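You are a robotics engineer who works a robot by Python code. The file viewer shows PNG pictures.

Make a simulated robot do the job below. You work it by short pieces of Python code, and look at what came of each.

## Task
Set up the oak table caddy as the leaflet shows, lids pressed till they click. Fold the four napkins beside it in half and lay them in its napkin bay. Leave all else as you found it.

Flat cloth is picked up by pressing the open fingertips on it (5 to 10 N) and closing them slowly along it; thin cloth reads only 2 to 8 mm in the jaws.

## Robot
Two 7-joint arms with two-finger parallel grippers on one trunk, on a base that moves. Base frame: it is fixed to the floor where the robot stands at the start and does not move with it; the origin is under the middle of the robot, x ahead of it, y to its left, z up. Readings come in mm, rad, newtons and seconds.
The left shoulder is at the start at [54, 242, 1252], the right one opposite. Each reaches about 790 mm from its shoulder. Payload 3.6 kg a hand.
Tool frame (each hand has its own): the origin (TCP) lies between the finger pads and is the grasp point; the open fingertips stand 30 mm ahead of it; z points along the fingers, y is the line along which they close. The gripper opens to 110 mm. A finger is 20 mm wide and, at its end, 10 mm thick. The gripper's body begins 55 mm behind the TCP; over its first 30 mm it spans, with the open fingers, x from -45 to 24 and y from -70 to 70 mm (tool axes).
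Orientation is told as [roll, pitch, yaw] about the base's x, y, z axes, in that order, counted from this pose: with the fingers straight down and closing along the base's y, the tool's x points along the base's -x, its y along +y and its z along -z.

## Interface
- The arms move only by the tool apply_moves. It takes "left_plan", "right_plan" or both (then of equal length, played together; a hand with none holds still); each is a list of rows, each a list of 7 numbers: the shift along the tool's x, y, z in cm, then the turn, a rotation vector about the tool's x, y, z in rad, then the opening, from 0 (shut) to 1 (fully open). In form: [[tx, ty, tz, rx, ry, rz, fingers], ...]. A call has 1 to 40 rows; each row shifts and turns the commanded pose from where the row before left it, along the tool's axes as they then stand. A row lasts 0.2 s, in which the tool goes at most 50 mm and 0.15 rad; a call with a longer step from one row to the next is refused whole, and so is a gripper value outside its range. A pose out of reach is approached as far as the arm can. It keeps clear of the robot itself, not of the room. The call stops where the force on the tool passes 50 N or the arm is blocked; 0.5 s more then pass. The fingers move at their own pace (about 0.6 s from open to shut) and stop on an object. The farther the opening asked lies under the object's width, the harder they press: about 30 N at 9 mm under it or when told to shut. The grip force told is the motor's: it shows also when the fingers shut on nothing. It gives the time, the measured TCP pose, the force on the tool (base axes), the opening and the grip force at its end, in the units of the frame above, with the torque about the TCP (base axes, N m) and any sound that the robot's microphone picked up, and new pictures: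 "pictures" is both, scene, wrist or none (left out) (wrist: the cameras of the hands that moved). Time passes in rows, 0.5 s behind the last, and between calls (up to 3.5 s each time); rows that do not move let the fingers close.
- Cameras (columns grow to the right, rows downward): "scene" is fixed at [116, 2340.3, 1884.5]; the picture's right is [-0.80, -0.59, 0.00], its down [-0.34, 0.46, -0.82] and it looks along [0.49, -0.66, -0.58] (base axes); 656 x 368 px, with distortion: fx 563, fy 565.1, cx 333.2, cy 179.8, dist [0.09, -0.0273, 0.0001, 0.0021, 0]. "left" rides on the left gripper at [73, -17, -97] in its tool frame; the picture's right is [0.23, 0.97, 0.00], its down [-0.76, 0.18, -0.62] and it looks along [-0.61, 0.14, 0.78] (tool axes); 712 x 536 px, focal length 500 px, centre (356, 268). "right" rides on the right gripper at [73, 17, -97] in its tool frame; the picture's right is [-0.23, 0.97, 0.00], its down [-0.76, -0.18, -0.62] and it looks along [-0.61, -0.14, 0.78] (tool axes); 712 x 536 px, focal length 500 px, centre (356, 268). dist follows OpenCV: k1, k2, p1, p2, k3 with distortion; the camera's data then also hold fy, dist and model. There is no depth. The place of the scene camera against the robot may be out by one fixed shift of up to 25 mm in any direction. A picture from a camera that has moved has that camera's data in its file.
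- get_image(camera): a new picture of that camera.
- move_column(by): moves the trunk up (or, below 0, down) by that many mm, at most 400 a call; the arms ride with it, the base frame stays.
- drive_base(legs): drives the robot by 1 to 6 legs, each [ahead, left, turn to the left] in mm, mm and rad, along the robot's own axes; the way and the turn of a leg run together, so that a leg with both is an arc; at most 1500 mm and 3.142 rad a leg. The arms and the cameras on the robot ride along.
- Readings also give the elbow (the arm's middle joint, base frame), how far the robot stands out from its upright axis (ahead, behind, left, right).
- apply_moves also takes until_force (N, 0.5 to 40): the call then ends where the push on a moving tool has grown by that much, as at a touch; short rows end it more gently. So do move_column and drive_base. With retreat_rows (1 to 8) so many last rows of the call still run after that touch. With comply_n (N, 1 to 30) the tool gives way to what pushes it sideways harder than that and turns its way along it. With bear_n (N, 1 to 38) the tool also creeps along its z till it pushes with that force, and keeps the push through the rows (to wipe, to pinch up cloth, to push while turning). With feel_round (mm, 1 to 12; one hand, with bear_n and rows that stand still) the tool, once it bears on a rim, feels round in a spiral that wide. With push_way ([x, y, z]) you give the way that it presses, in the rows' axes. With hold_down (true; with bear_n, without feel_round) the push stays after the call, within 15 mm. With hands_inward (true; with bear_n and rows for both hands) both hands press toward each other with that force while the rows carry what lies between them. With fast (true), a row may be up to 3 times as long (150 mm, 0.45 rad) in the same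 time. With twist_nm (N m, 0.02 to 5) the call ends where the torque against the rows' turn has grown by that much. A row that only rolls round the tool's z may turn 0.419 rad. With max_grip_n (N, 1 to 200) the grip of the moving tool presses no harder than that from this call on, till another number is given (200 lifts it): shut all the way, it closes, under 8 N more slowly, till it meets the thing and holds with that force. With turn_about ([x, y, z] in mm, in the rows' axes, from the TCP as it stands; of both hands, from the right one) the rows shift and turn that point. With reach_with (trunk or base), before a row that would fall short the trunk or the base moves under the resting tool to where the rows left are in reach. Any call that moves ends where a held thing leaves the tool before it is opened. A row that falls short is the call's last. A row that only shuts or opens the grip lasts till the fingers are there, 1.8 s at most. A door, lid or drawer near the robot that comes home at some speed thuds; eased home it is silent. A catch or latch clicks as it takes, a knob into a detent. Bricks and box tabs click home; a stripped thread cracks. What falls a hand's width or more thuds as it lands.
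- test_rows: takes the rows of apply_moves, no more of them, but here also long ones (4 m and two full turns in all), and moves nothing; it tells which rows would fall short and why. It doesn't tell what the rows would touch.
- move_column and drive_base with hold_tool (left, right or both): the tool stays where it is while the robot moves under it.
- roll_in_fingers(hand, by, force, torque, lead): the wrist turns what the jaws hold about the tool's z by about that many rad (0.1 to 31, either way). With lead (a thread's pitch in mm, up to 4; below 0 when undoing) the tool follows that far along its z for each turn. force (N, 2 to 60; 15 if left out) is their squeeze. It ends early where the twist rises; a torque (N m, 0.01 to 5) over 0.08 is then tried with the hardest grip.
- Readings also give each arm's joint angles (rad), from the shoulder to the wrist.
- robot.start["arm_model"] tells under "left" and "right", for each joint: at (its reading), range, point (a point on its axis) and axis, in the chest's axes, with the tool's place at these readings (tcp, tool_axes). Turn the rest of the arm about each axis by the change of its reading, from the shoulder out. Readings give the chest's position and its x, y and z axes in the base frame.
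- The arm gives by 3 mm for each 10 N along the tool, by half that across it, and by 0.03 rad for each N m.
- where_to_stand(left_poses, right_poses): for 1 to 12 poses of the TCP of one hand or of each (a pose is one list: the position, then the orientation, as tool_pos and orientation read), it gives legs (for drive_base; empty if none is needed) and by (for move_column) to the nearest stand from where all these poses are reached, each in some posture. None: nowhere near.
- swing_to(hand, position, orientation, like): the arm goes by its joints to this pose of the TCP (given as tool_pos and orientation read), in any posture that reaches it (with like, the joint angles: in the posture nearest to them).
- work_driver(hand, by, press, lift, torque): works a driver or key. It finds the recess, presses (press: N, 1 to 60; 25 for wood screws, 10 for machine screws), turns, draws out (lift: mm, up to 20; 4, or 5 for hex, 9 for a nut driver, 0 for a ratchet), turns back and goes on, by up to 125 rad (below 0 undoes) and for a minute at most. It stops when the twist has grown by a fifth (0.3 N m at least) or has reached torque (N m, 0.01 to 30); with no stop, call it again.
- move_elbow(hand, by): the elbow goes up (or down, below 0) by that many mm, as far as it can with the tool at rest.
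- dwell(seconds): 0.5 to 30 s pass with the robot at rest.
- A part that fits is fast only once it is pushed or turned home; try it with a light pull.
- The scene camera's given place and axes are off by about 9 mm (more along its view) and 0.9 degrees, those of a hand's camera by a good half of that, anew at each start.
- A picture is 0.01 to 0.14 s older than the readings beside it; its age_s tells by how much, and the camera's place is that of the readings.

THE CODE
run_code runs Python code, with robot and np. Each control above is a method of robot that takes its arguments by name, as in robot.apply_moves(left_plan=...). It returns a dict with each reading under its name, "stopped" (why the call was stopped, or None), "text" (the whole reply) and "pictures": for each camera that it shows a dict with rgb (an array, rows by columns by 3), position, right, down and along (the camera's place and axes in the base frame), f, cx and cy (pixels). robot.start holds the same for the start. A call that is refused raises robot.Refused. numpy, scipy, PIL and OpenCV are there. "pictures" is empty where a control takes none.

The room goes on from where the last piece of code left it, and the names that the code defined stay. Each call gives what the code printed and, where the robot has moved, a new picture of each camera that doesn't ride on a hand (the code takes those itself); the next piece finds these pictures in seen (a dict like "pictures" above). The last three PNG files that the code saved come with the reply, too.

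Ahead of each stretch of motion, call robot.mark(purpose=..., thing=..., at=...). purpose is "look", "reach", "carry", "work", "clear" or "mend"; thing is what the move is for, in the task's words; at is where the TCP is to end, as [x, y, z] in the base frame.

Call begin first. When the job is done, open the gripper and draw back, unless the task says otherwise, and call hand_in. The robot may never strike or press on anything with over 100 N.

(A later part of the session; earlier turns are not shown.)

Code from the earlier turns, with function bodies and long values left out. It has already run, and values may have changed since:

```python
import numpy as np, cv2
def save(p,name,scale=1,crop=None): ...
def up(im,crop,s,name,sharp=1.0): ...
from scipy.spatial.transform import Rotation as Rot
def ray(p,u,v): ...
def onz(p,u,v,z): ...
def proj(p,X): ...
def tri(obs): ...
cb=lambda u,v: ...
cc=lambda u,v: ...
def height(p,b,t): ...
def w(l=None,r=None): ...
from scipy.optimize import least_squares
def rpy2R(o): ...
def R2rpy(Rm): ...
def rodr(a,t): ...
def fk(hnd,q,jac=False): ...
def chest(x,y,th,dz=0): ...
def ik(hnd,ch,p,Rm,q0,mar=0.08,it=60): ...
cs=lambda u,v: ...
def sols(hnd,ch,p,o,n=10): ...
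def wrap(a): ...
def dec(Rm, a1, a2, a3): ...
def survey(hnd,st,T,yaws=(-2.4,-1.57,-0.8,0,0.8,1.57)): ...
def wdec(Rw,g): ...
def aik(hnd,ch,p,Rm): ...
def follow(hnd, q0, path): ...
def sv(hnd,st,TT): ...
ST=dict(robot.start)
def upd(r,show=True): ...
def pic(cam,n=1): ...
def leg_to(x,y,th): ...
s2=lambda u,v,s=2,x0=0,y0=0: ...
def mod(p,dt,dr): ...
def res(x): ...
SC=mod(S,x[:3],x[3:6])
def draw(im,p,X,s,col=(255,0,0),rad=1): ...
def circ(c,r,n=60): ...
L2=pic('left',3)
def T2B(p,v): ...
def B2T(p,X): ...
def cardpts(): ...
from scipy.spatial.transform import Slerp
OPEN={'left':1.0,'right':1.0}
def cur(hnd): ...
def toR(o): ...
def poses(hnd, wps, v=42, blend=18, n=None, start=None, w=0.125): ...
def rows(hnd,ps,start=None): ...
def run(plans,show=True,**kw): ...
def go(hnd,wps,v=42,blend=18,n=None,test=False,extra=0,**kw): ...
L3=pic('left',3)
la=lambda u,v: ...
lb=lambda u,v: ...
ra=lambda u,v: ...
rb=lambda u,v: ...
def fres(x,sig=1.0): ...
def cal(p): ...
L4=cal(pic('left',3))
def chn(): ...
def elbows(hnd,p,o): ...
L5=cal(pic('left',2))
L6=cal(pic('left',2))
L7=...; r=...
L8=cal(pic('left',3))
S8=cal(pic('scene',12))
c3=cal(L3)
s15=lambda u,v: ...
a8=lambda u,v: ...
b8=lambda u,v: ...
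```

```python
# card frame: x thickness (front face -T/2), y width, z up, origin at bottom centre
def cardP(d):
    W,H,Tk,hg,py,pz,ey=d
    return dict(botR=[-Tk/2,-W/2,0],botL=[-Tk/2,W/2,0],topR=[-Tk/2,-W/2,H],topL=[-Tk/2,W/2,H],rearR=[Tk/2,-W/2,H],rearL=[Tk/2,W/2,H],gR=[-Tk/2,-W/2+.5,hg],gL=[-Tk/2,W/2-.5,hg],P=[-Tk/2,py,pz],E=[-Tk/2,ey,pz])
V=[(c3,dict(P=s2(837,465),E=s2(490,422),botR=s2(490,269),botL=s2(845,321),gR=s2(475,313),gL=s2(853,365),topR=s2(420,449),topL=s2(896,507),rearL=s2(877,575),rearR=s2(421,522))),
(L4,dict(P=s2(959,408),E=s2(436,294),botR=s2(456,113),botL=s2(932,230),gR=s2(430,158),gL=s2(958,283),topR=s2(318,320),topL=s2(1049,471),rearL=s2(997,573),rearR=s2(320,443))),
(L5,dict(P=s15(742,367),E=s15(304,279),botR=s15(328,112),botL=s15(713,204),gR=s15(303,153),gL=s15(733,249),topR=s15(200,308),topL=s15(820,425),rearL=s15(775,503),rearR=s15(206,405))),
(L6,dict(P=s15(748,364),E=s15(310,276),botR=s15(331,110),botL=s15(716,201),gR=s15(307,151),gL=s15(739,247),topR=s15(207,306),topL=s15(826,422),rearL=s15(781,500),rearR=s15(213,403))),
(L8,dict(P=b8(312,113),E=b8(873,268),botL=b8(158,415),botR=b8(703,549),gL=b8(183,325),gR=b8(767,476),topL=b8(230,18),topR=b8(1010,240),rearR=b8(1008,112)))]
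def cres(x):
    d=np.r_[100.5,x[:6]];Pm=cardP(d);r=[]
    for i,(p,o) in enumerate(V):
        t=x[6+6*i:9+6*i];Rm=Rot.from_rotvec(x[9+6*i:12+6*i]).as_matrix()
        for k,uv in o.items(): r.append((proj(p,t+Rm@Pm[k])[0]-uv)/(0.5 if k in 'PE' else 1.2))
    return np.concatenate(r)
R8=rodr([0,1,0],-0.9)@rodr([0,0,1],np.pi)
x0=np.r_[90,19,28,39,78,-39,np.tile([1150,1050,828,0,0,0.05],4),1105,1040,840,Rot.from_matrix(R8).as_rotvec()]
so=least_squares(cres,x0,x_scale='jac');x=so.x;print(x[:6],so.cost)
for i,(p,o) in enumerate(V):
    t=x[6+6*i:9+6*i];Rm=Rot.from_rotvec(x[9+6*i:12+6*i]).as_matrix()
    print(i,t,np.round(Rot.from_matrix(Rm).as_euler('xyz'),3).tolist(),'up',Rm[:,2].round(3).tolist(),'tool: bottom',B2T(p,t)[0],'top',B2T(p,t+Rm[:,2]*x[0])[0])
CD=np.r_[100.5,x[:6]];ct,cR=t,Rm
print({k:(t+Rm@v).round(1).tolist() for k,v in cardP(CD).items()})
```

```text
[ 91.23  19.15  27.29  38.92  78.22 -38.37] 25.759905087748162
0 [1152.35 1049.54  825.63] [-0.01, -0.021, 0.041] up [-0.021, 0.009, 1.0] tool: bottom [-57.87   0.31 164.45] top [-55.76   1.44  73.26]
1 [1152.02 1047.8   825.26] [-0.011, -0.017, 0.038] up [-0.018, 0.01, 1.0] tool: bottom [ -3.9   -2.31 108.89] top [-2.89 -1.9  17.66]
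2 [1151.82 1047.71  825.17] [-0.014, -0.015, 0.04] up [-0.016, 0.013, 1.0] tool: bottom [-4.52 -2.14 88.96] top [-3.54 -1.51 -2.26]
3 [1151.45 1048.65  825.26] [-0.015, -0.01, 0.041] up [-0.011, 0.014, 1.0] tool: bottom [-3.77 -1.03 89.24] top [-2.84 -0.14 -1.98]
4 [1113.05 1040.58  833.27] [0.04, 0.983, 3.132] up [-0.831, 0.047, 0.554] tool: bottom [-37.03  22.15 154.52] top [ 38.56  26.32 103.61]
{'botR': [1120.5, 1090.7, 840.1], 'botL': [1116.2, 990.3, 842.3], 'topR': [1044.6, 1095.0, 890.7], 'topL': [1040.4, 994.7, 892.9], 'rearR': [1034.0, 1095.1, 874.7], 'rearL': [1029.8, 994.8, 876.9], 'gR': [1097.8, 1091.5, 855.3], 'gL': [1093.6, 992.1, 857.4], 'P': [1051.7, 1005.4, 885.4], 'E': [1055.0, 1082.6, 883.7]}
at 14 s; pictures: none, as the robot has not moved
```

```python
def cardgrip(ct,cR,th=np.radians(35)):
    yv=cR[:,1]*np.sign(cR[1,1]);up_=cR[:,2]
    f=np.cross(yv,[0,0,1.]);f/=np.linalg.norm(f);dn=np.cross(yv,f)
    zt=f*np.sin(th)+dn*np.cos(th);Rg=np.c_[np.cross(yv,zt),yv,zt]
    C=ct+up_*(CD[1]-25);return C-16*zt,Rg
gp,gR=cardgrip(ct,cR);print(gp,R2rpy(gR),gp+gR@[73,-17,-97])
pre=gp-58*gR[:,2]
wps=[(pre,gR,110),(gp,gR),(gp+[0,0,60],gR),([1020,991,975],[0,0.367,-0.045]),([1020,991,922],[0,0.367,-0.045])]
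go('left',wps,test=True)
robot.mark(purpose='mend',thing='card',at=gp.round().tolist())
r=go('left',[(pre,gR,110)],v=35)
L9=cal(pic('left',3));save(L9,'l.png',2)
```

```text
[1048.84 1044.39  883.06] [-0.03 -0.61 -0.03] [ 932.82 1033.12  921.01]
every row is in reach
t=16.0 rows=7 stopped=None
   left [1016.0, 1046.7, 930.2] [-0.028, -0.609, -0.028] F [0.9, 0.9, -0.9] T [-0.1, 0.02, -0.06] w 107.9 g 0.0 q [0.4, 1.9, -1.2, 2.1, 0.6, -0.7, 2.1] el [802.0, 1201.0, 1314.0]
   > left joints allow a turn about the tool's z of: [6.283, -1.047]
at 16 s; pictures: scene, l.png
```

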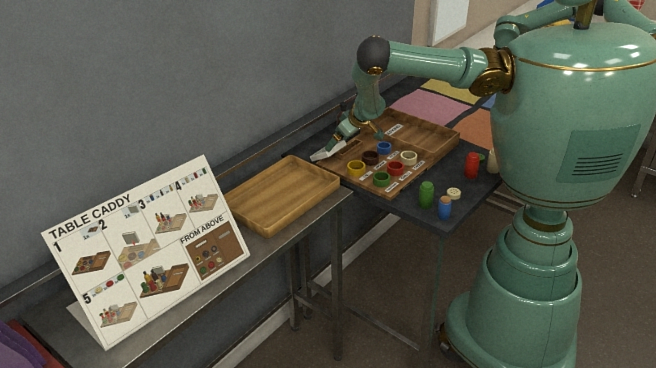

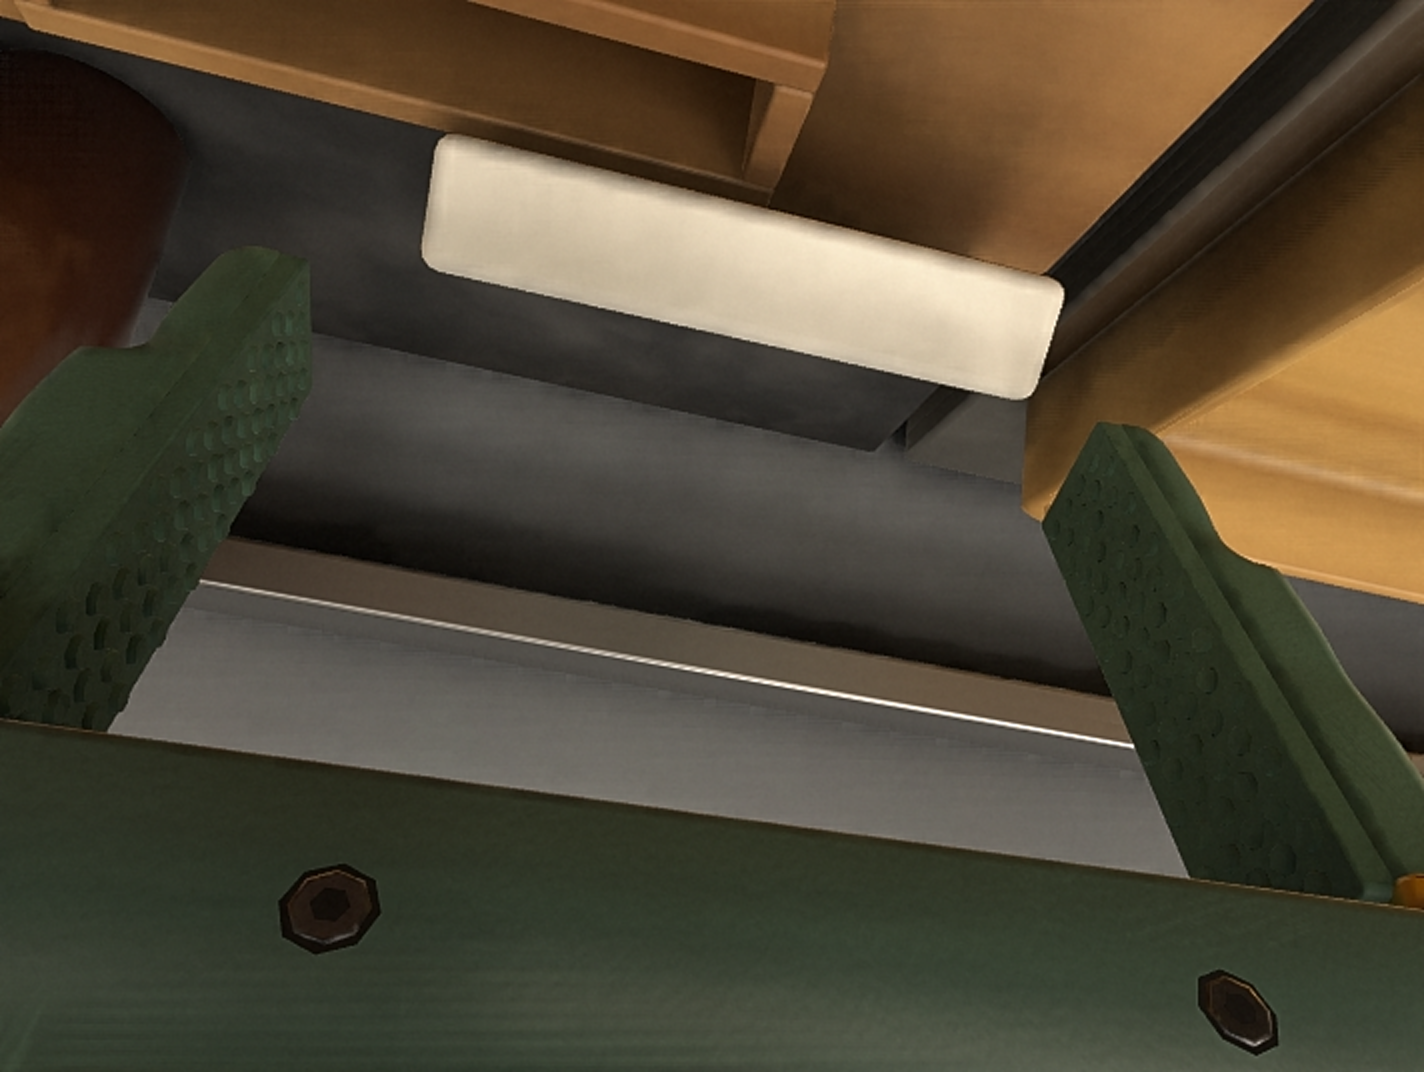

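```python
Pm=cardP(CD)
obs={'rearL':s2(438,132),'rearR':s2(1067,279),'topR':s2(1031,403),'topL':s2(419,267)}
for k,uv in obs.items(): print(k,proj(L9,ct+cR@Pm[k])[0],uv)
def r9(x):
    Rm=Rot.from_rotvec(x[3:]).as_matrix()@cR;top=ct+cR[:,2]*CD[1]+x[:3]
    return np.concatenate([(proj(L9,top+Rm@(np.array(Pm[k])-[0,0,CD[1]]))[0]-uv) for k,uv in obs.items()]+[x[:3]/5,x[3:]/0.015])
so=least_squares(r9,np.zeros(6),x_scale='jac');print(so.x,so.cost)
R9=Rot.from_rotvec(so.x[3:]).as_matrix()@cR;t9=ct+cR[:,2]*CD[1]+so.x[:3]-R9[:,2]*CD[1]
gp,gR=cardgrip(t9,R9);print(gp,R2rpy(gR).round(3).tolist(),B2T(L9,gp))
for z in (864,868,872): print(z,onz(L9,*s2(752,78),z),onz(L9,*s2(826,66),z),onz(L9,*s2(28,30),z))
```

```text
rearL [203.34  72.14] (218.75, 65.75)
rearR [519.19 142.29] (533.25, 139.25)
topR [502.21 199.97] (515.25, 201.25)
topL [195.91 137.58] (209.25, 133.25)
[-1.67  4.11 -1.06  0.01 -0.   -0.01] 5.935122470097794
[1047.22 1048.44  882.09] [-0.015, -0.611, -0.04] [[ 1.97  4.22 57.19]]
864 [1015.58 1042.64  864.  ] [1010.26 1052.17  864.  ] [1039.94  931.69  864.  ]
868 [1011.12 1042.38  868.  ] [1006.   1051.54  868.  ] [1034.55  935.66  868.  ]
872 [1006.66 1042.11  872.  ] [1001.74 1050.91  872.  ] [1029.15  939.63  872.  ]
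at 16 s; pictures: none, as the robot has not moved
```

```python
def rows(hnd,ps,start=None):
    p,Rm=cur(hnd) if start is None else start;out=[];last=OPEN[hnd]
    os_=[float(np.clip(o,0,1)) for _,_,o in ps];fin=os_[-1]
    for i,(q,Rq,_) in enumerate(ps):
        o=os_[i]
        if abs(o-fin)<4.5/110: o=fin
        elif abs(o-last)<4/110: o=last
        last=o
        out.append([*(Rm.T@(q-p)/10),*Rot.from_matrix(Rm.T@Rq).as_rotvec(),o]);p,Rm=q,Rq
    return [[float(x) for x in r_] for r_ in out]
r=go('left',[(gp-42*gR[:,2],gR,110),(gp,gR)],v=15,blend=5,until_force=6)
L10=cal(pic('left',3));save(L10,'l.png',1.5)
```

```text
t=19.1 rows=6 stopped=None
   left [1047.0, 1048.5, 882.5] [-0.012, -0.609, -0.037] F [0.7, 1.0, -1.1] T [-0.11, -0.02, -0.07] w 107.9 g 0.1 q [0.4, 1.8, -1.2, 1.9, 0.6, -0.7, 2.0] el [822.0, 1195.0, 1264.0]
   > left joints allow a turn about the tool's z of: [6.283, -1.047]
at 19 s; pictures: scene, l.png
```

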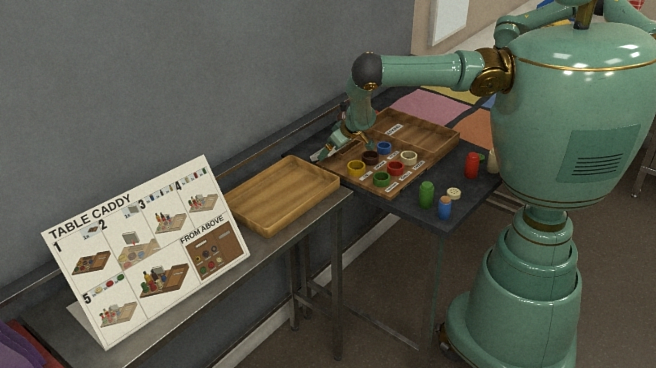

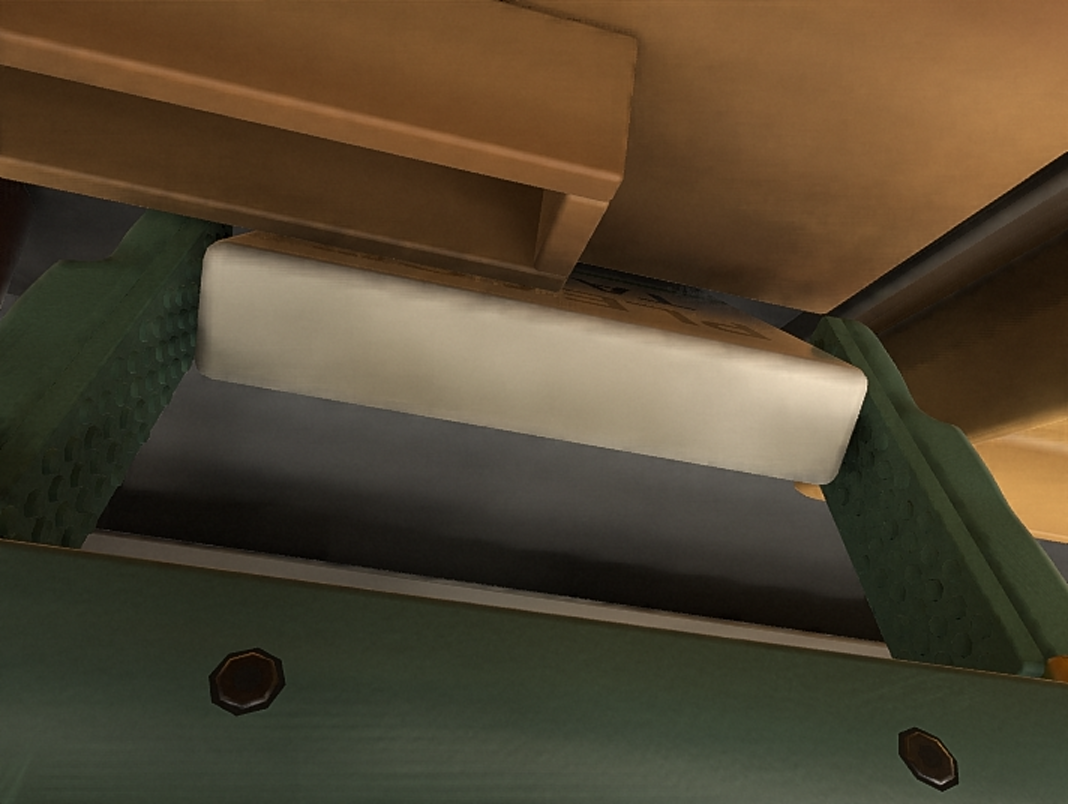

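```python
r=run({'left':[[0,0,0,0,0,0,0.0]]},max_grip_n=200)
if 95<ST['left_width']<103:
    robot.mark(purpose='carry',thing='card',at=[1023,993,921])
    p,Rm=cur('left')
    cin=Rm.T@R9   # card axes in the tool
    Rf=rodr([0,0,1],-0.045+np.pi)@cin.T;print(R2rpy(Rf))
    mid=Slerp([0,1],Rot.from_matrix([Rm,Rf]))
    wps=[(p+[0,0,25],mid(0.05).as_matrix()),(p+[3,-8,88],mid(0.65).as_matrix()),([1027,993,966],Rf)]
    r=go('left',wps,v=28,blend=12,n=14)
    L11=cal(pic('left',3));save(L11,'l.png',2)
```

```text
t=20.0 rows=1 stopped=None
   left [1046.7, 1048.5, 882.9] [-0.012, -0.607, -0.037] F [0.7, 1.0, -1.0] T [-0.12, 0.02, -0.08] w 99.7 g 30.1 q [0.4, 1.8, -1.2, 1.9, 0.6, -0.7, 2.0] el [822.0, 1195.0, 1265.0]
   > left joints allow a turn about the tool's z of: [6.283, -1.047]
[ 0.01  0.38 -0.04]
t=23.2 rows=14 stopped=None
   left [1027.2, 993.3, 966.3] [0.004, 0.373, -0.05] F [-0.9, -0.3, -0.3] T [0.04, -0.15, -0.02] w 99.7 g 30.1 q [0.5, 1.3, -0.4, 1.4, 2.4, -2.3, 1.5] el [853.0, 1146.0, 1160.0]
   > left joints allow a turn about the tool's z of: [4.887, -1.571]
at 23 s; pictures: scene, l.png
```

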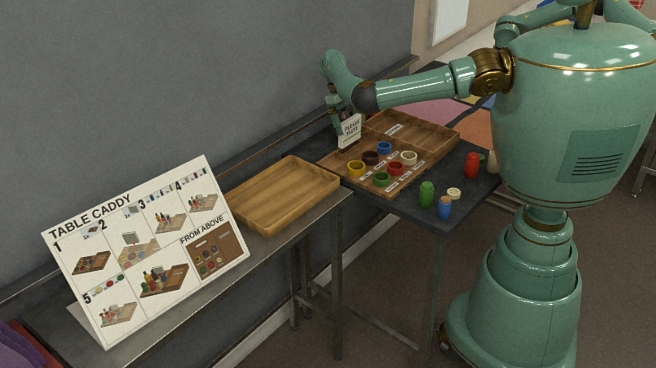

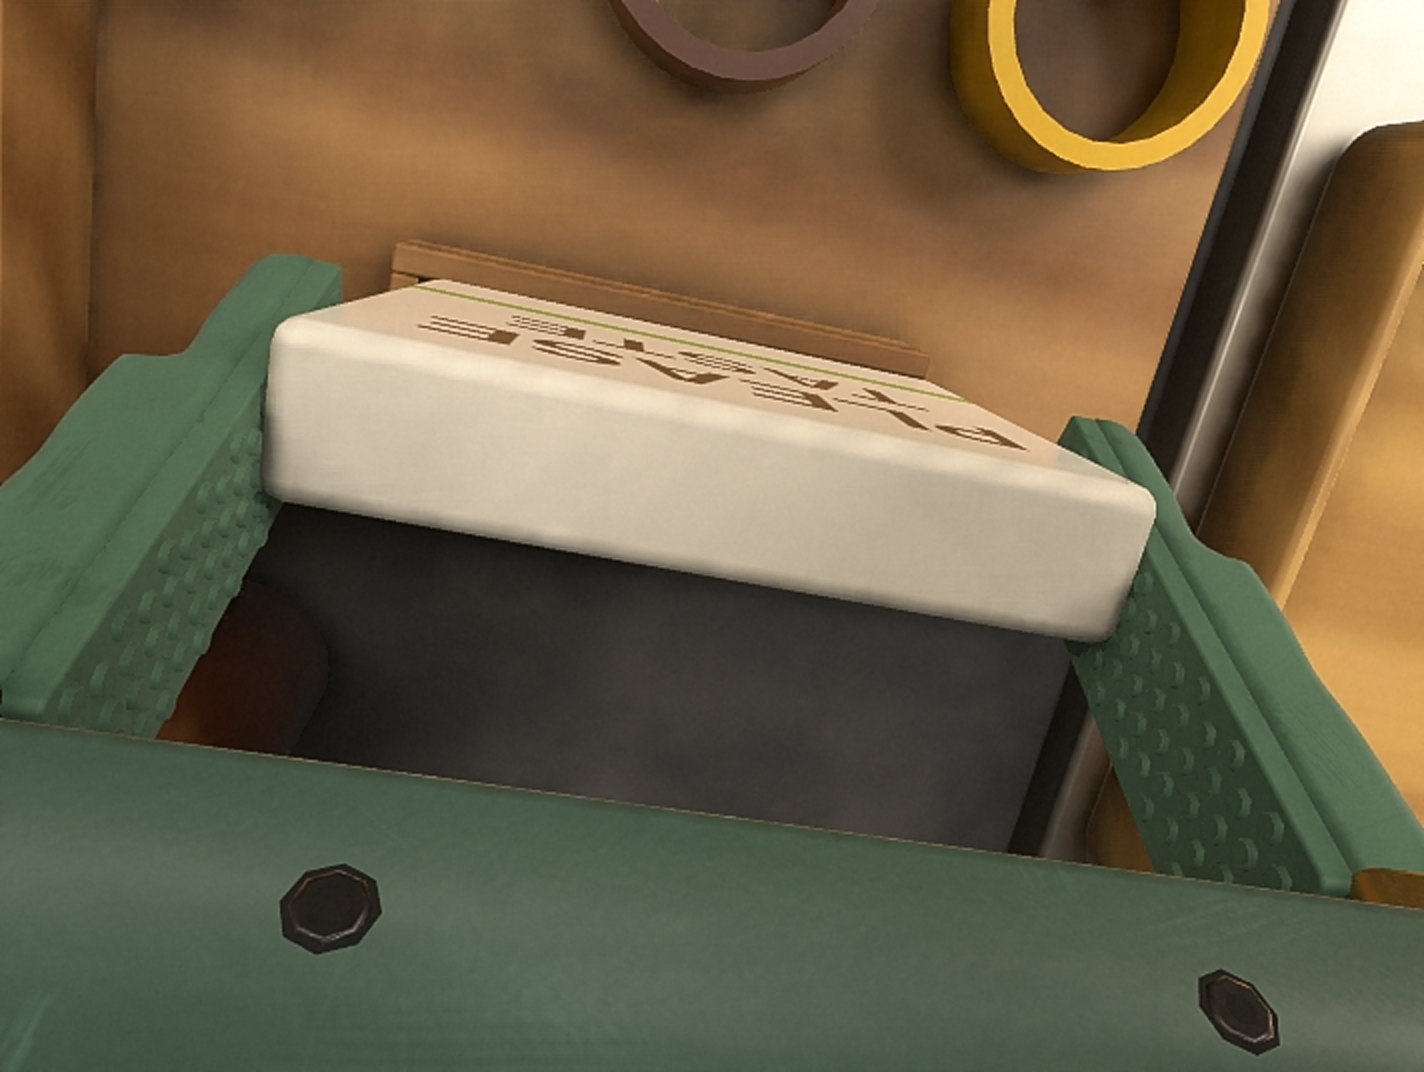

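```python
def zoom(p,boxes,s,name,gam=1.0):
    g=(np.clip(p['rgb']/255.,0,1)**gam*255).astype(np.uint8)
    save(np.hstack([cv2.resize(g[b[1]:b[3],b[0]:b[2]],None,fx=s,fy=s,interpolation=cv2.INTER_CUBIC) for b in boxes]),name)
zoom(L11,[(180,105,260,185),(420,150,500,230)],10,'a.png',0.8)
zoom(L2,[(440,160,520,240),(590,80,670,160)],10,'b.png',0.8)
```

```text
at 23 s; pictures: a.png, b.png
```

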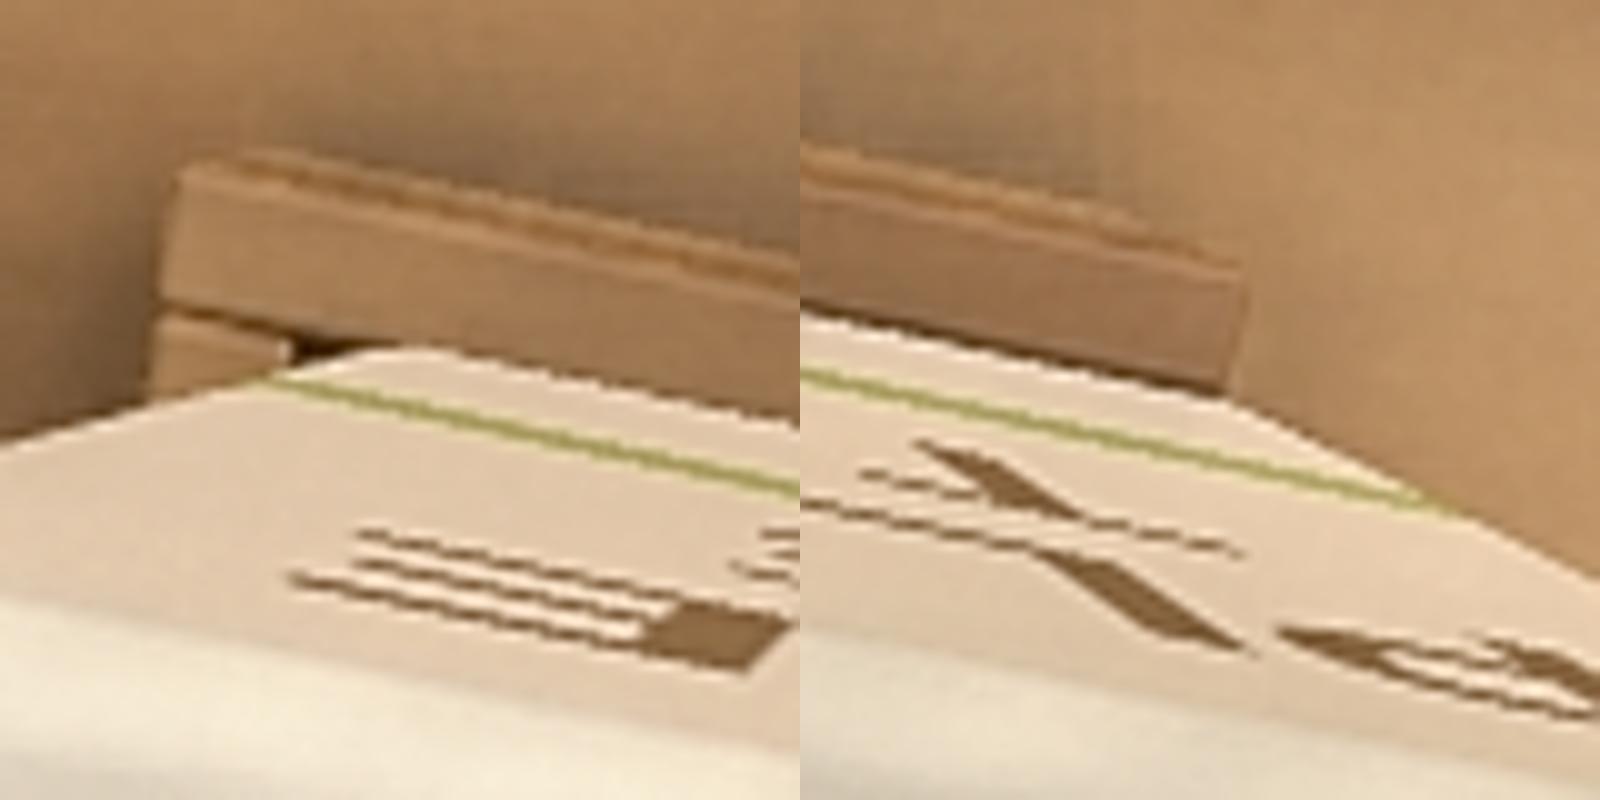

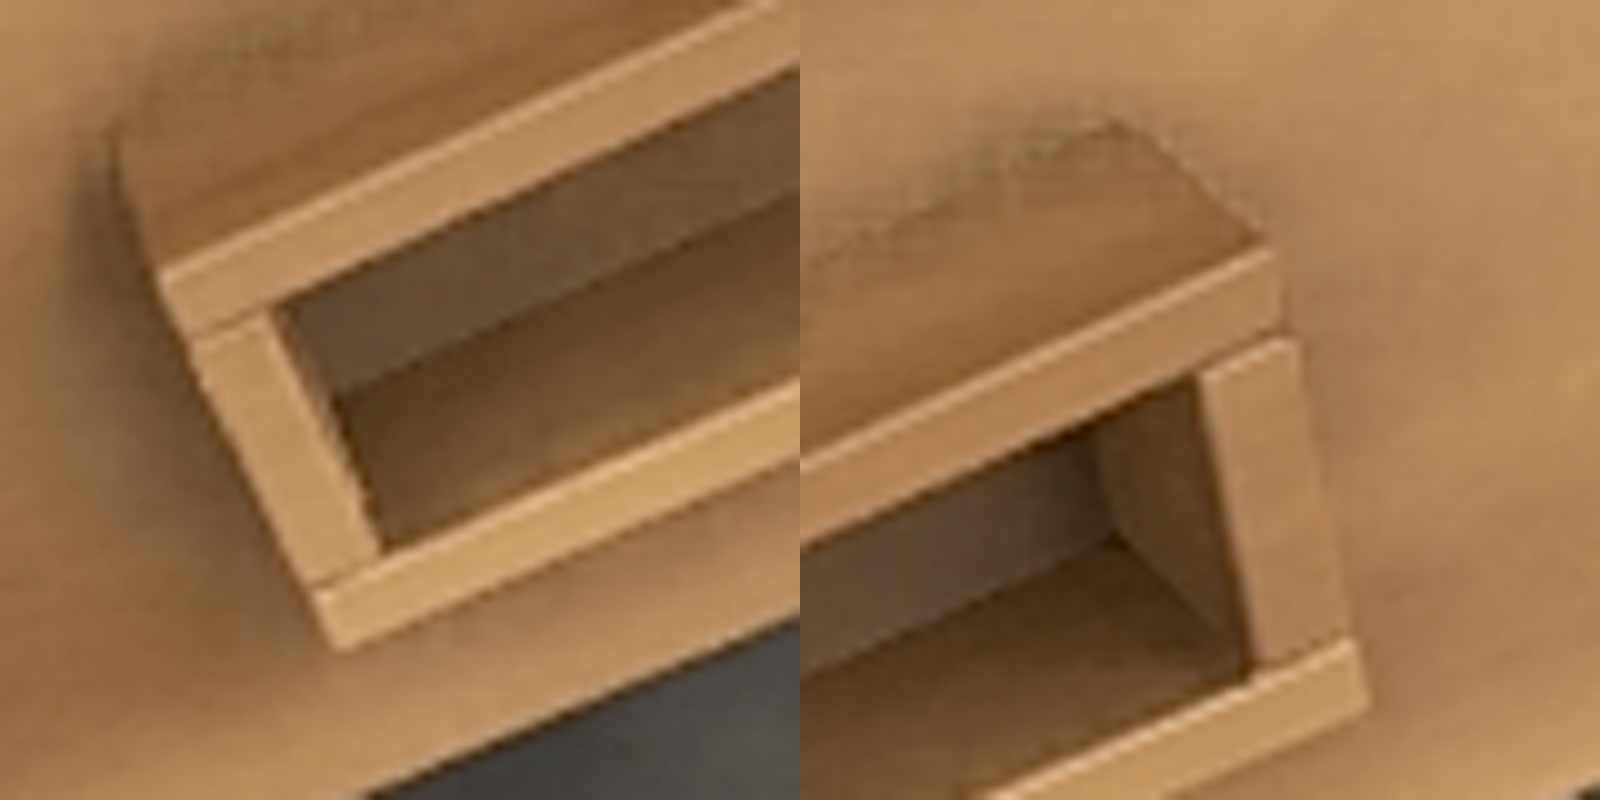

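```python
np.set_printoptions(precision=3,suppress=True)
c2=cal(L2)
za=lambda u,v:s2(u,v,10,180,105);zb=lambda u,v:s2(u-800,v,10,420,150);ya=lambda u,v:s2(u,v,10,440,160);yb=lambda u,v:s2(u-800,v,10,590,80)
print('FR outer',tri([(L11,*za(178,166)),(c2,*ya(158,272))]))
print('FL outer',tri([(L11,*zb(1247,268)),(c2,*yb(1275,243))]))
print('FL outer',tri([(L11,*zb(1247,268)),(c2,*yb(1275,243)),(L9,*s2(828,66)),(L10,*s15(624,180))]))
for z in (862,865,868):
    I=[onz(c2,*u,z) for u in (ya(272,312),ya(385,552),yb(1255,678),yb(1197,375))];O=[onz(c2,*u,z) for u in (ya(158,272),yb(1275,243))]
    O2=[onz(L11,*u,z) for u in (za(178,166),zb(1247,268))];I2=[onz(L11,*u,z) for u in (za(290,336),zb(1228,388))]
    print(z,'inner',np.round(I,1).tolist(),'outer',np.round(O,1).tolist(),np.linalg.norm(O[0]-O[1]).round(1));print('   now',np.round(O2,1).tolist(),np.linalg.norm(O2[0]-O2[1]).round(1),np.round(I2,1).tolist())
obs=dict(P=s2(1029,450),E=za(285,577),botR=za(385,340),botL=zb(1232,402),gR=za(262,381),gL=zb(1462,518),topR=s2(272,320),topL=s2(1160,497),rearL=s2(1105,649),rearR=s2(258,496))
def r11(x):
    Rm=Rot.from_rotvec(x[3:]).as_matrix()
    return np.concatenate([(proj(L11,x[:3]+Rm@Pm[k])[0]-uv)/(0.5 if k in 'PE' else 1.5) for k,uv in obs.items()])
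so=least_squares(r11,[1020,993,885,0,0,-0.045],x_scale='jac');print(so.x,so.cost)
```

```text
FR outer (array([1004.617,  934.157,  864.304]), [1.7, 1.7])
FL outer (array([1011.151, 1050.74 ,  862.519]), [0.9, 0.9])
FL outer (array([1011.026, 1051.603,  863.49 ]), [2.0, 0.3, 1.0, 1.5])
862 inner [[1012.4, 940.7, 862.0], [1034.3, 939.5, 862.0], [1040.1, 1044.3, 862.0], [1017.7, 1045.9, 862.0]] outer [[1005.5, 935.5, 862.0], [1011.7, 1051.8, 862.0]] 116.4
   now [[1005.0, 932.0, 862.0], [1011.1, 1050.0, 862.0]] 118.1 [[1011.2, 937.0, 862.0], [1016.5, 1050.3, 862.0]]
865 inner [[1010.5, 941.0, 865.0], [1032.2, 939.8, 865.0], [1037.9, 1043.5, 865.0], [1015.7, 1045.1, 865.0]] outer [[1003.7, 935.9, 865.0], [1009.8, 1051.0, 865.0]] 115.3
   now [[1004.9, 932.6, 865.0], [1010.9, 1049.0, 865.0]] 116.5 [[1011.0, 937.6, 865.0], [1016.2, 1049.3, 865.0]]
868 inner [[1008.7, 941.3, 868.0], [1030.1, 940.1, 868.0], [1035.8, 1042.7, 868.0], [1013.8, 1044.3, 868.0]] outer [[1001.9, 936.2, 868.0], [1008.0, 1050.1, 868.0]] 114.1
   now [[1004.7, 933.3, 868.0], [1010.6, 1048.0, 868.0]] 114.9 [[1010.7, 938.1, 868.0], [1015.9, 1048.3, 868.0]]
[1021.155  993.666  884.718    0.005   -0.01    -0.059] 15.489234822324685
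at 23 s; pictures: none, as the robot has not moved
```

```python
p,Rm=cur('left');Rn=rodr([0,0,1],0.007)@Rm
r=go('left',[(p+[4,-3.9,-11],Rn),(p+[4,-3.9,-50],Rn)],v=8,blend=3,until_force=5)
L12=cal(pic('left',2));save(L12,'l.png',1.5)
```

```text
t=25.8 rows=9 stopped=stopped in row 8 (left hand): the force on the tool changed by as much as was asked; the commanded pose now lies on the row's line, as far along as the tool got
   left [1030.3, 989.6, 926.9] [0.002, 0.373, -0.042] F [-1.1, -0.6, -0.4] T [0.06, -0.16, -0.02] w 99.7 g 30.2 q [0.5, 1.2, -0.4, 1.3, 2.3, -2.3, 1.4] el [852.0, 1135.0, 1135.0]
   > left joints allow a turn about the tool's z of: [4.712, -1.745]
   > stopped in row 8 (left hand): the force on the tool changed by as much as was asked; the commanded pose now lies on the row's line, as far along as the tool got
at 26 s; pictures: scene, l.png
```

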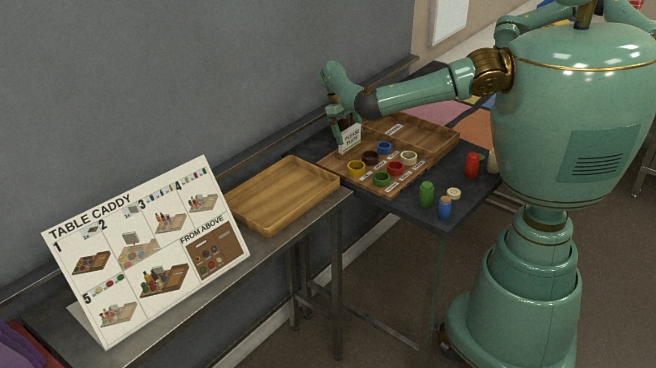

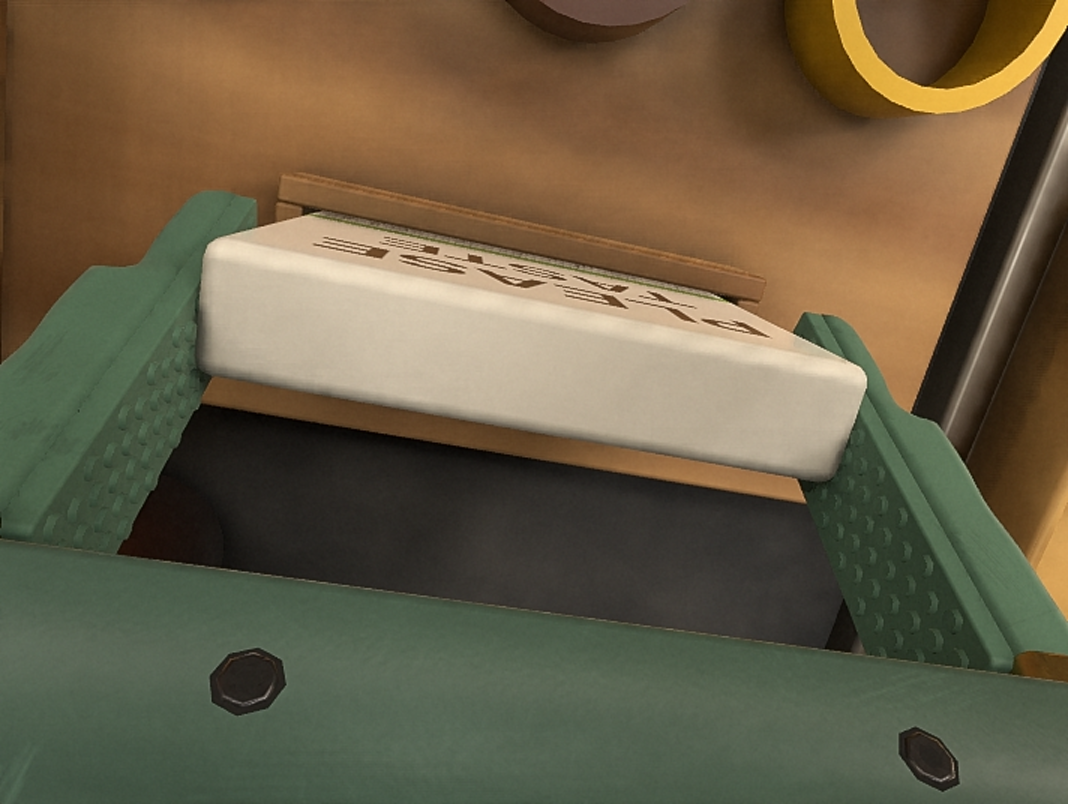

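```python
def zat(p,uv,xy):
    o,d=ray(p,*uv);s=np.dot(np.array(xy)[:2]-o[:2],d[:2])/np.dot(d[:2],d[:2]);return (o+s*d)
print(zat(c2,ya(118,122),[1004,935.8]),zat(c2,yb(1117,120),[1010.1,1051.1]),zat(c2,yb(1115,538),[1038.2,1043.7]))
print(zat(L10,s15(636,39),onz(L10,*s15(624,180),864.5)),onz(L10,*s15(624,180),864.5))
print('cadFL',tri([(cal(L3),*s2(962,127)),(L10,*s15(822,314)),(L8,*b8(903,357))]))
def fitc(p,uvs,z):
    X=np.array([onz(p,*uv,z) for uv in uvs])[:,:2]
    s=np.linalg.lstsq(np.c_[2*X,np.ones(len(X))],(X**2).sum(1),rcond=None)[0];r_=np.sqrt(s[2]+s[0]**2+s[1]**2)
    return s[:2],r_,np.abs(np.linalg.norm(X-s[:2],axis=1)-r_).max()
for z in (864,868,872):
    print(z,'oil',fitc(L11,[s2(*u) for u in [(989,5),(997,85),(1040,145),(1110,170),(1190,147),(1245,80),(1264,5)]],z),fitc(L11,[s2(*u) for u in [(1015,5),(1023,75),(1060,125),(1115,142),(1180,120),(1225,70),(1242,5)]],z)[1])
    print(z,'vin',fitc(c2,[s2(*u) for u in [(902,85),(925,155),(990,186),(1070,158),(1119,60),(925,10)]],z),fitc(c2,[s2(*u) for u in [(919,85),(940,145),(992,171),(1060,147),(1102,60),(948,8)]],z)[1])
    print(z,'pick',fitc(c2,[s2(*u) for u in [(669,213),(752,132),(835,213),(752,295)]],z),fitc(c2,[s2(*u) for u in [(687,213),(752,151),(817,213),(752,278)]],z)[1])
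print('vincap',tri([(SC,*cb(350,141)),(c2,*s2(992,832))]))
for nm,uv in {'shoulderL':s2(897,728),'shoulderR':s2(1023,700),'baseL':s2(873,575),'baseR':s2(972,560)}.items(): print(nm,zat(c2,uv,[1108,899]))
```

```text
[1004.073  936.199  844.011] [1010.312 1050.629  842.816] [1038.271 1043.499  843.406]
[1011.263 1052.156  842.256] [1011.16  1052.711  864.5  ]
cadFL (array([1078.16 , 1111.149,  842.475]), [2.5, 3.4, 0.9])
864 oil (array([ 938.075, 1075.739]), np.float64(29.473855646476856), np.float64(0.4695627388311614)) 24.32387130392234
864 vin (array([934.058, 998.103]), np.float64(29.833143439496663), np.float64(0.7412981581843319)) 25.263552605499406
864 pick (array([930.392, 917.924]), np.float64(24.860479836047396), np.float64(0.03828562477091069)) 19.424632096631377
868 oil (array([ 939.065, 1073.956]), np.float64(28.938848018659844), np.float64(0.4610392646908821)) 23.88234587740904
868 vin (array([932.602, 997.7  ]), np.float64(29.425288291812123), np.float64(0.7311637158915616)) 24.918169290438303
868 pick (array([928.986, 918.616]), np.float64(24.52060701314119), np.float64(0.037762214020713)) 19.159073885873635
872 oil (array([ 940.056, 1072.173]), np.float64(28.40384039086285), np.float64(0.4525157905155588)) 23.4408204509531
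872 vin (array([931.145, 997.296]), np.float64(29.01743314407031), np.float64(0.7210292736477868)) 24.57278597537325
872 pick (array([927.579, 919.309]), np.float64(24.18073419029235), np.float64(0.03723880321280859)) 18.893515675078273
vincap (array([1104.433,  899.339,  968.604]), [1.0, 1.0])
shoulderL [1100.224  876.074  920.165]
shoulderR [1111.569  919.774  918.92 ]
baseL [1100.904  877.662  836.818]
baseR [1111.313  917.353  841.385]
at 26 s; pictures: none, as the robot has not moved
```

```python
robot.mark(purpose='clear',thing='card',at=[1035,989,990])
r=run({'left':[[0,0,0,0,0,0,1.0]]},show=False)
robot.mark(purpose='reach',thing='vinegar bottle',at=[1106,899,928])
p,Rm=cur('left')
wps=[(p+[0,0,70],[0,0.3,-0.04],110),([1050,960,1022],[0,0.15,-0.03],100),([1095,899,1018],0.0,72)]
r=go('left',wps,v=35,blend=14)
L13=cal(pic('left',3));save(L13,'l.png',2)
```

```text
t=28.6 rows=8 stopped=None
   left [1094.8, 898.2, 1018.5] [0.001, 0.003, 0.0] F [-0.1, 0.1, 0.0] T [-0.01, -0.02, 0.0] w 72.3 g 0.1 q [0.9, 1.1, -0.4, 1.4, 2.0, -2.4, 1.7] el [881.0, 1079.0, 1137.0]
   > left joints allow a turn about the tool's z of: [4.887, -1.396]
at 29 s; pictures: scene, l.png
```

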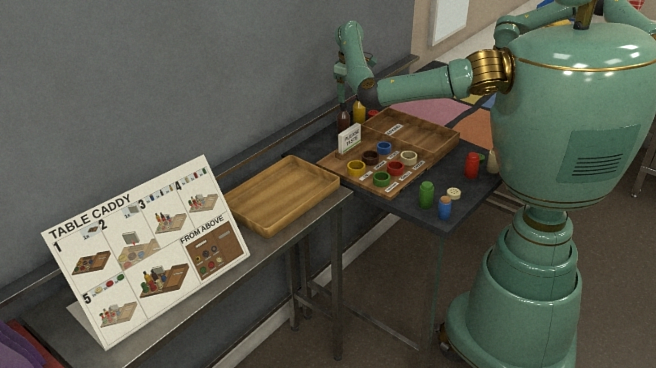

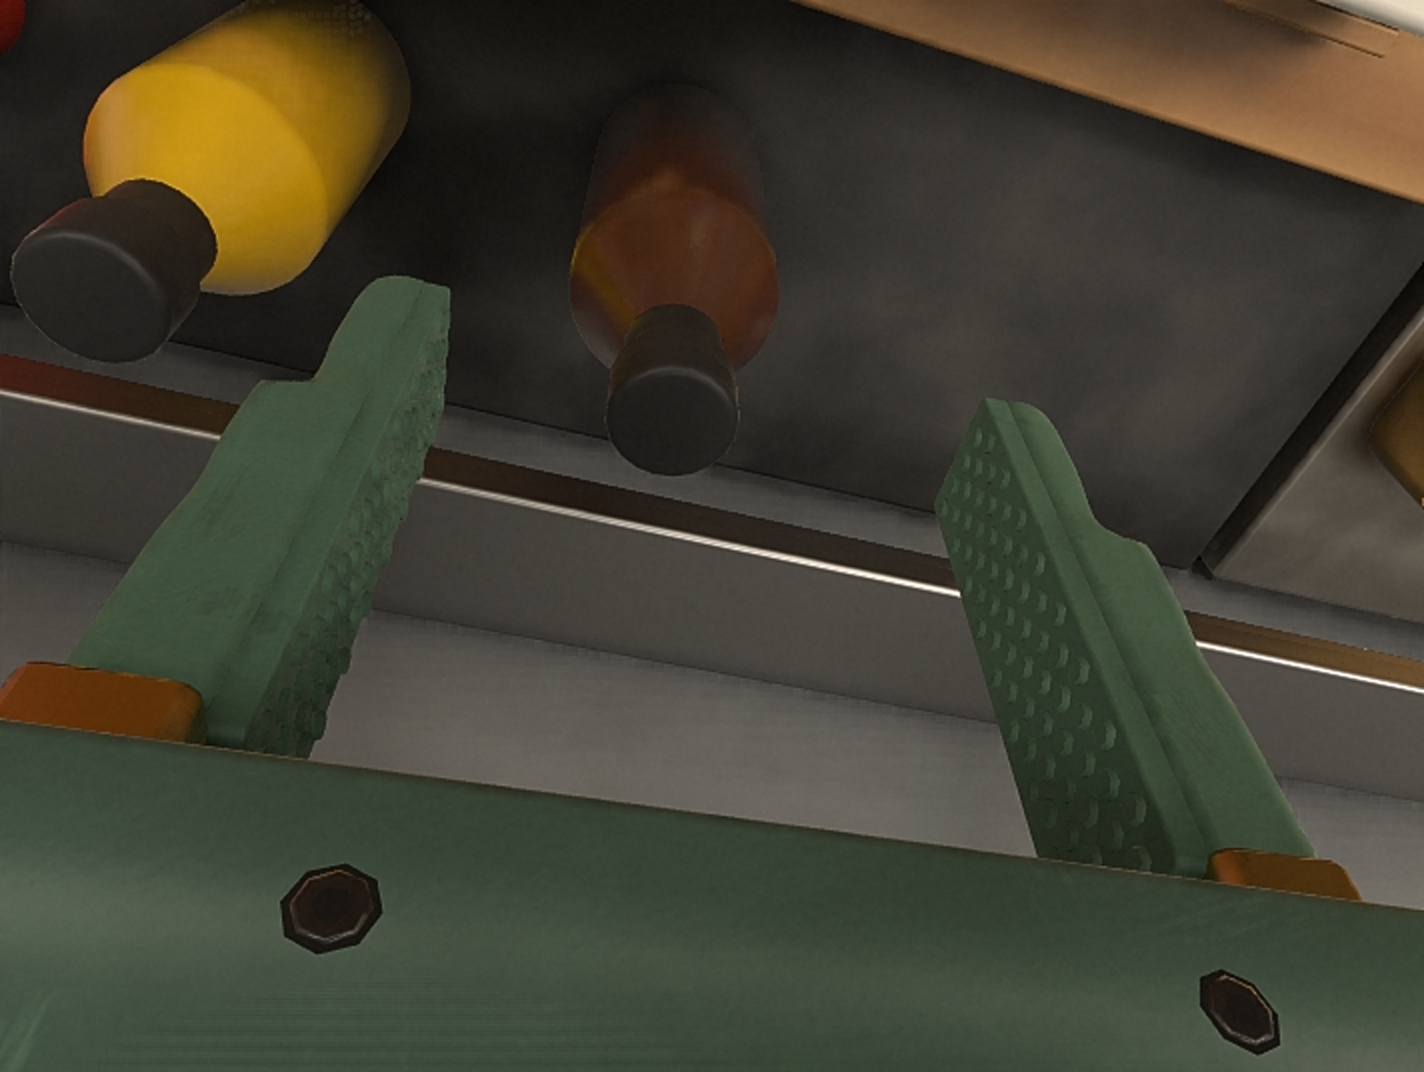

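```python
np.set_printoptions(precision=1,suppress=True)
print('cap',tri([(L13,*s2(672,419)),(c2,*s2(992,832))]),tri([(L13,*s2(672,419)),(SC,*cb(350,141))]))
print('oilcap',tri([(L13,*s2(90,292)),(SC,*cb(446,82))]))
for z in (912,918,924): print(z,'shoulder',fitc(L13,[s2(*u) for u in [(570,290),(590,225),(672,188),(750,215),(779,290),(760,350),(590,348)]],z),fitc(L13,[s2(*u) for u in [(84,150),(125,75),(200,65),(300,140),(327,220),(300,275),(235,295)]],z))
print('base',fitc(L13,[s2(*u) for u in [(598,150),(625,98),(680,82),(735,105),(760,160)]],827))
for z in (960,964,968): print(z,onz(L13,*s2(672,419),z),onz(L13,*s2(90,292),z))
zoom(L13,[(260,20,420,250)],5,'a.png',0.6)
```

```text
cap (array([1116.1,  896.2,  961.8]), [0.2, 0.2]) (array([1110.1,  894.7,  965.8]), [3.0, 3.0])
oilcap (array([1109.2,  797.4,  962.7]), [2.9, 2.9])
912 shoulder (array([1115. ,  895.2]), np.float64(23.316095366803893), np.float64(0.5411128926770132)) (array([1112.9,  797.6]), np.float64(23.50250596954649), np.float64(0.4257011469200549))
918 shoulder (array([1112.2,  894.8]), np.float64(22.63198602081377), np.float64(0.5252362898147425)) (array([1110.2,  800. ]), np.float64(22.81292721564135), np.float64(0.4132107994313543))
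924 shoulder (array([1109.5,  894.4]), np.float64(21.947876674848853), np.float64(0.5093596869798631)) (array([1107.5,  802.5]), np.float64(22.123348461727865), np.float64(0.4007204519534042))
base (array([1115.9,  894.4]), np.float64(23.347793452899914), np.float64(0.35537449994328796))
960 [1117.1  896.2  960. ] [1113.8  796.5  960. ]
964 [1114.6  895.8  964. ] [1111.4  798.7  964. ]
968 [1112.2  895.4  968. ] [1109.1  800.8  968. ]
at 29 s; pictures: a.png
```

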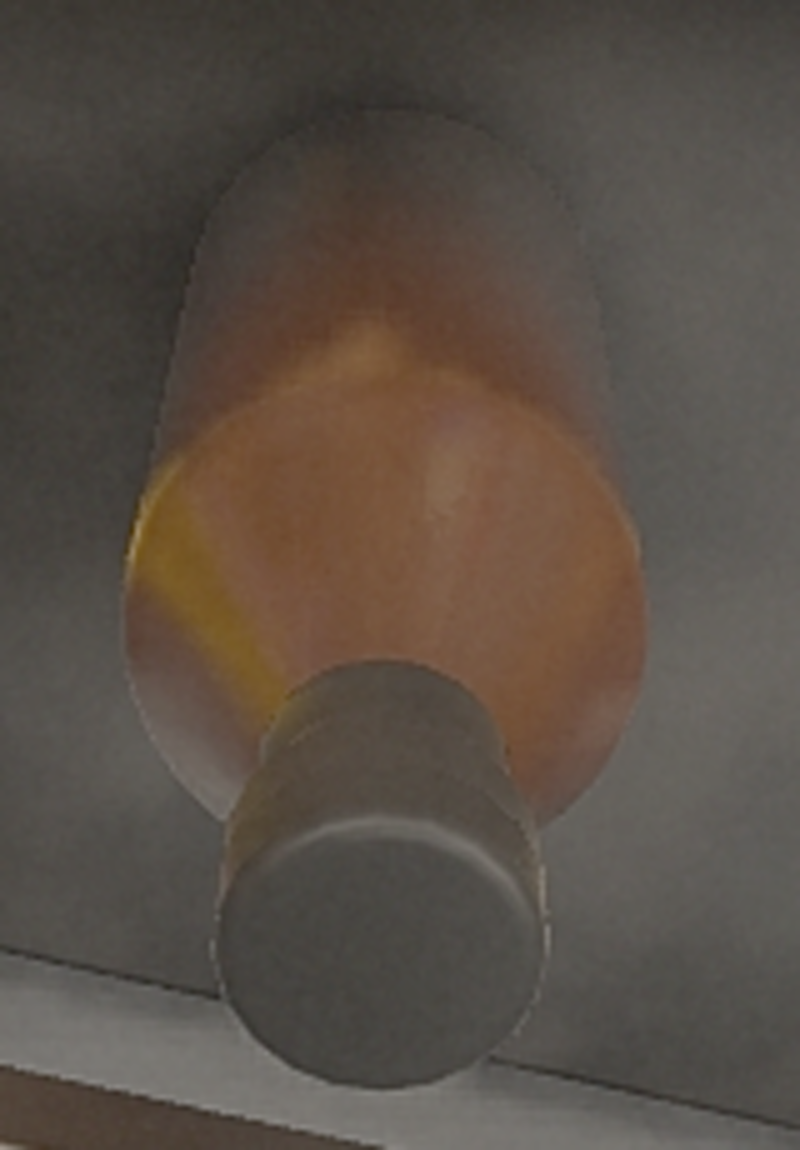

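```python
r=go('left',[([1115.5,895.2,992],0.0),([1115.5,895.2,922],0.0)],v=30,blend=10)
r=run({'left':[[0,0,0,0,0,0,0.0]]})
L14=cal(pic('left',2));save(L14,'a.png',1.5)
if 41<ST['left_width']<49:
    robot.mark(purpose='carry',thing='vinegar bottle',at=[933,998,938])
    wps=[([1115,897,996],0.0),([975,897,996],0.0),([934,975,988],0.0),([933,998,976],0.0)]
    go('left',wps,test=True)
    r=go('left',wps,v=32,blend=16)
    L15=cal(pic('left',3));save(L15,'l.png',2)
```

```text
t=30.3 rows=6 stopped=None
   left [1115.8, 895.7, 921.5] [0.002, 0.0, 0.0] F [0.0, -0.2, 0.1] T [0.03, -0.01, 0.0] w 72.3 g 0.0 q [0.7, 0.9, -0.3, 1.2, 1.6, -2.1, 1.4] el [870.0, 1048.0, 1091.0]
   > left joints allow a turn about the tool's z of: [4.363, -1.571]
t=31.2 rows=1 stopped=None
   left [1116.1, 896.1, 922.0] [0.002, -0.002, 0.0] F [-0.8, 0.6, 1.6] T [0.01, 0.06, 0.01] w 44.9 g 29.8 q [0.7, 0.9, -0.3, 1.2, 1.6, -2.1, 1.4] el [870.0, 1048.0, 1091.0]
   > left joints allow a turn about the tool's z of: [4.363, -1.571]
every row is in reach
t=34.4 rows=13 stopped=None
   left [932.5, 997.9, 975.3] [-0.004, -0.005, 0.005] F [-0.2, 0.0, -2.1] T [0.0, -0.01, 0.0] w 44.6 g 29.7 q [0.3, 2.0, -0.8, 2.1, 1.9, -1.0, 1.4] el [803.0, 1185.0, 1347.0]
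   > left joints allow a turn about the tool's z of: [4.538, -2.618]
at 34 s; pictures: scene, a.png, l.png
```

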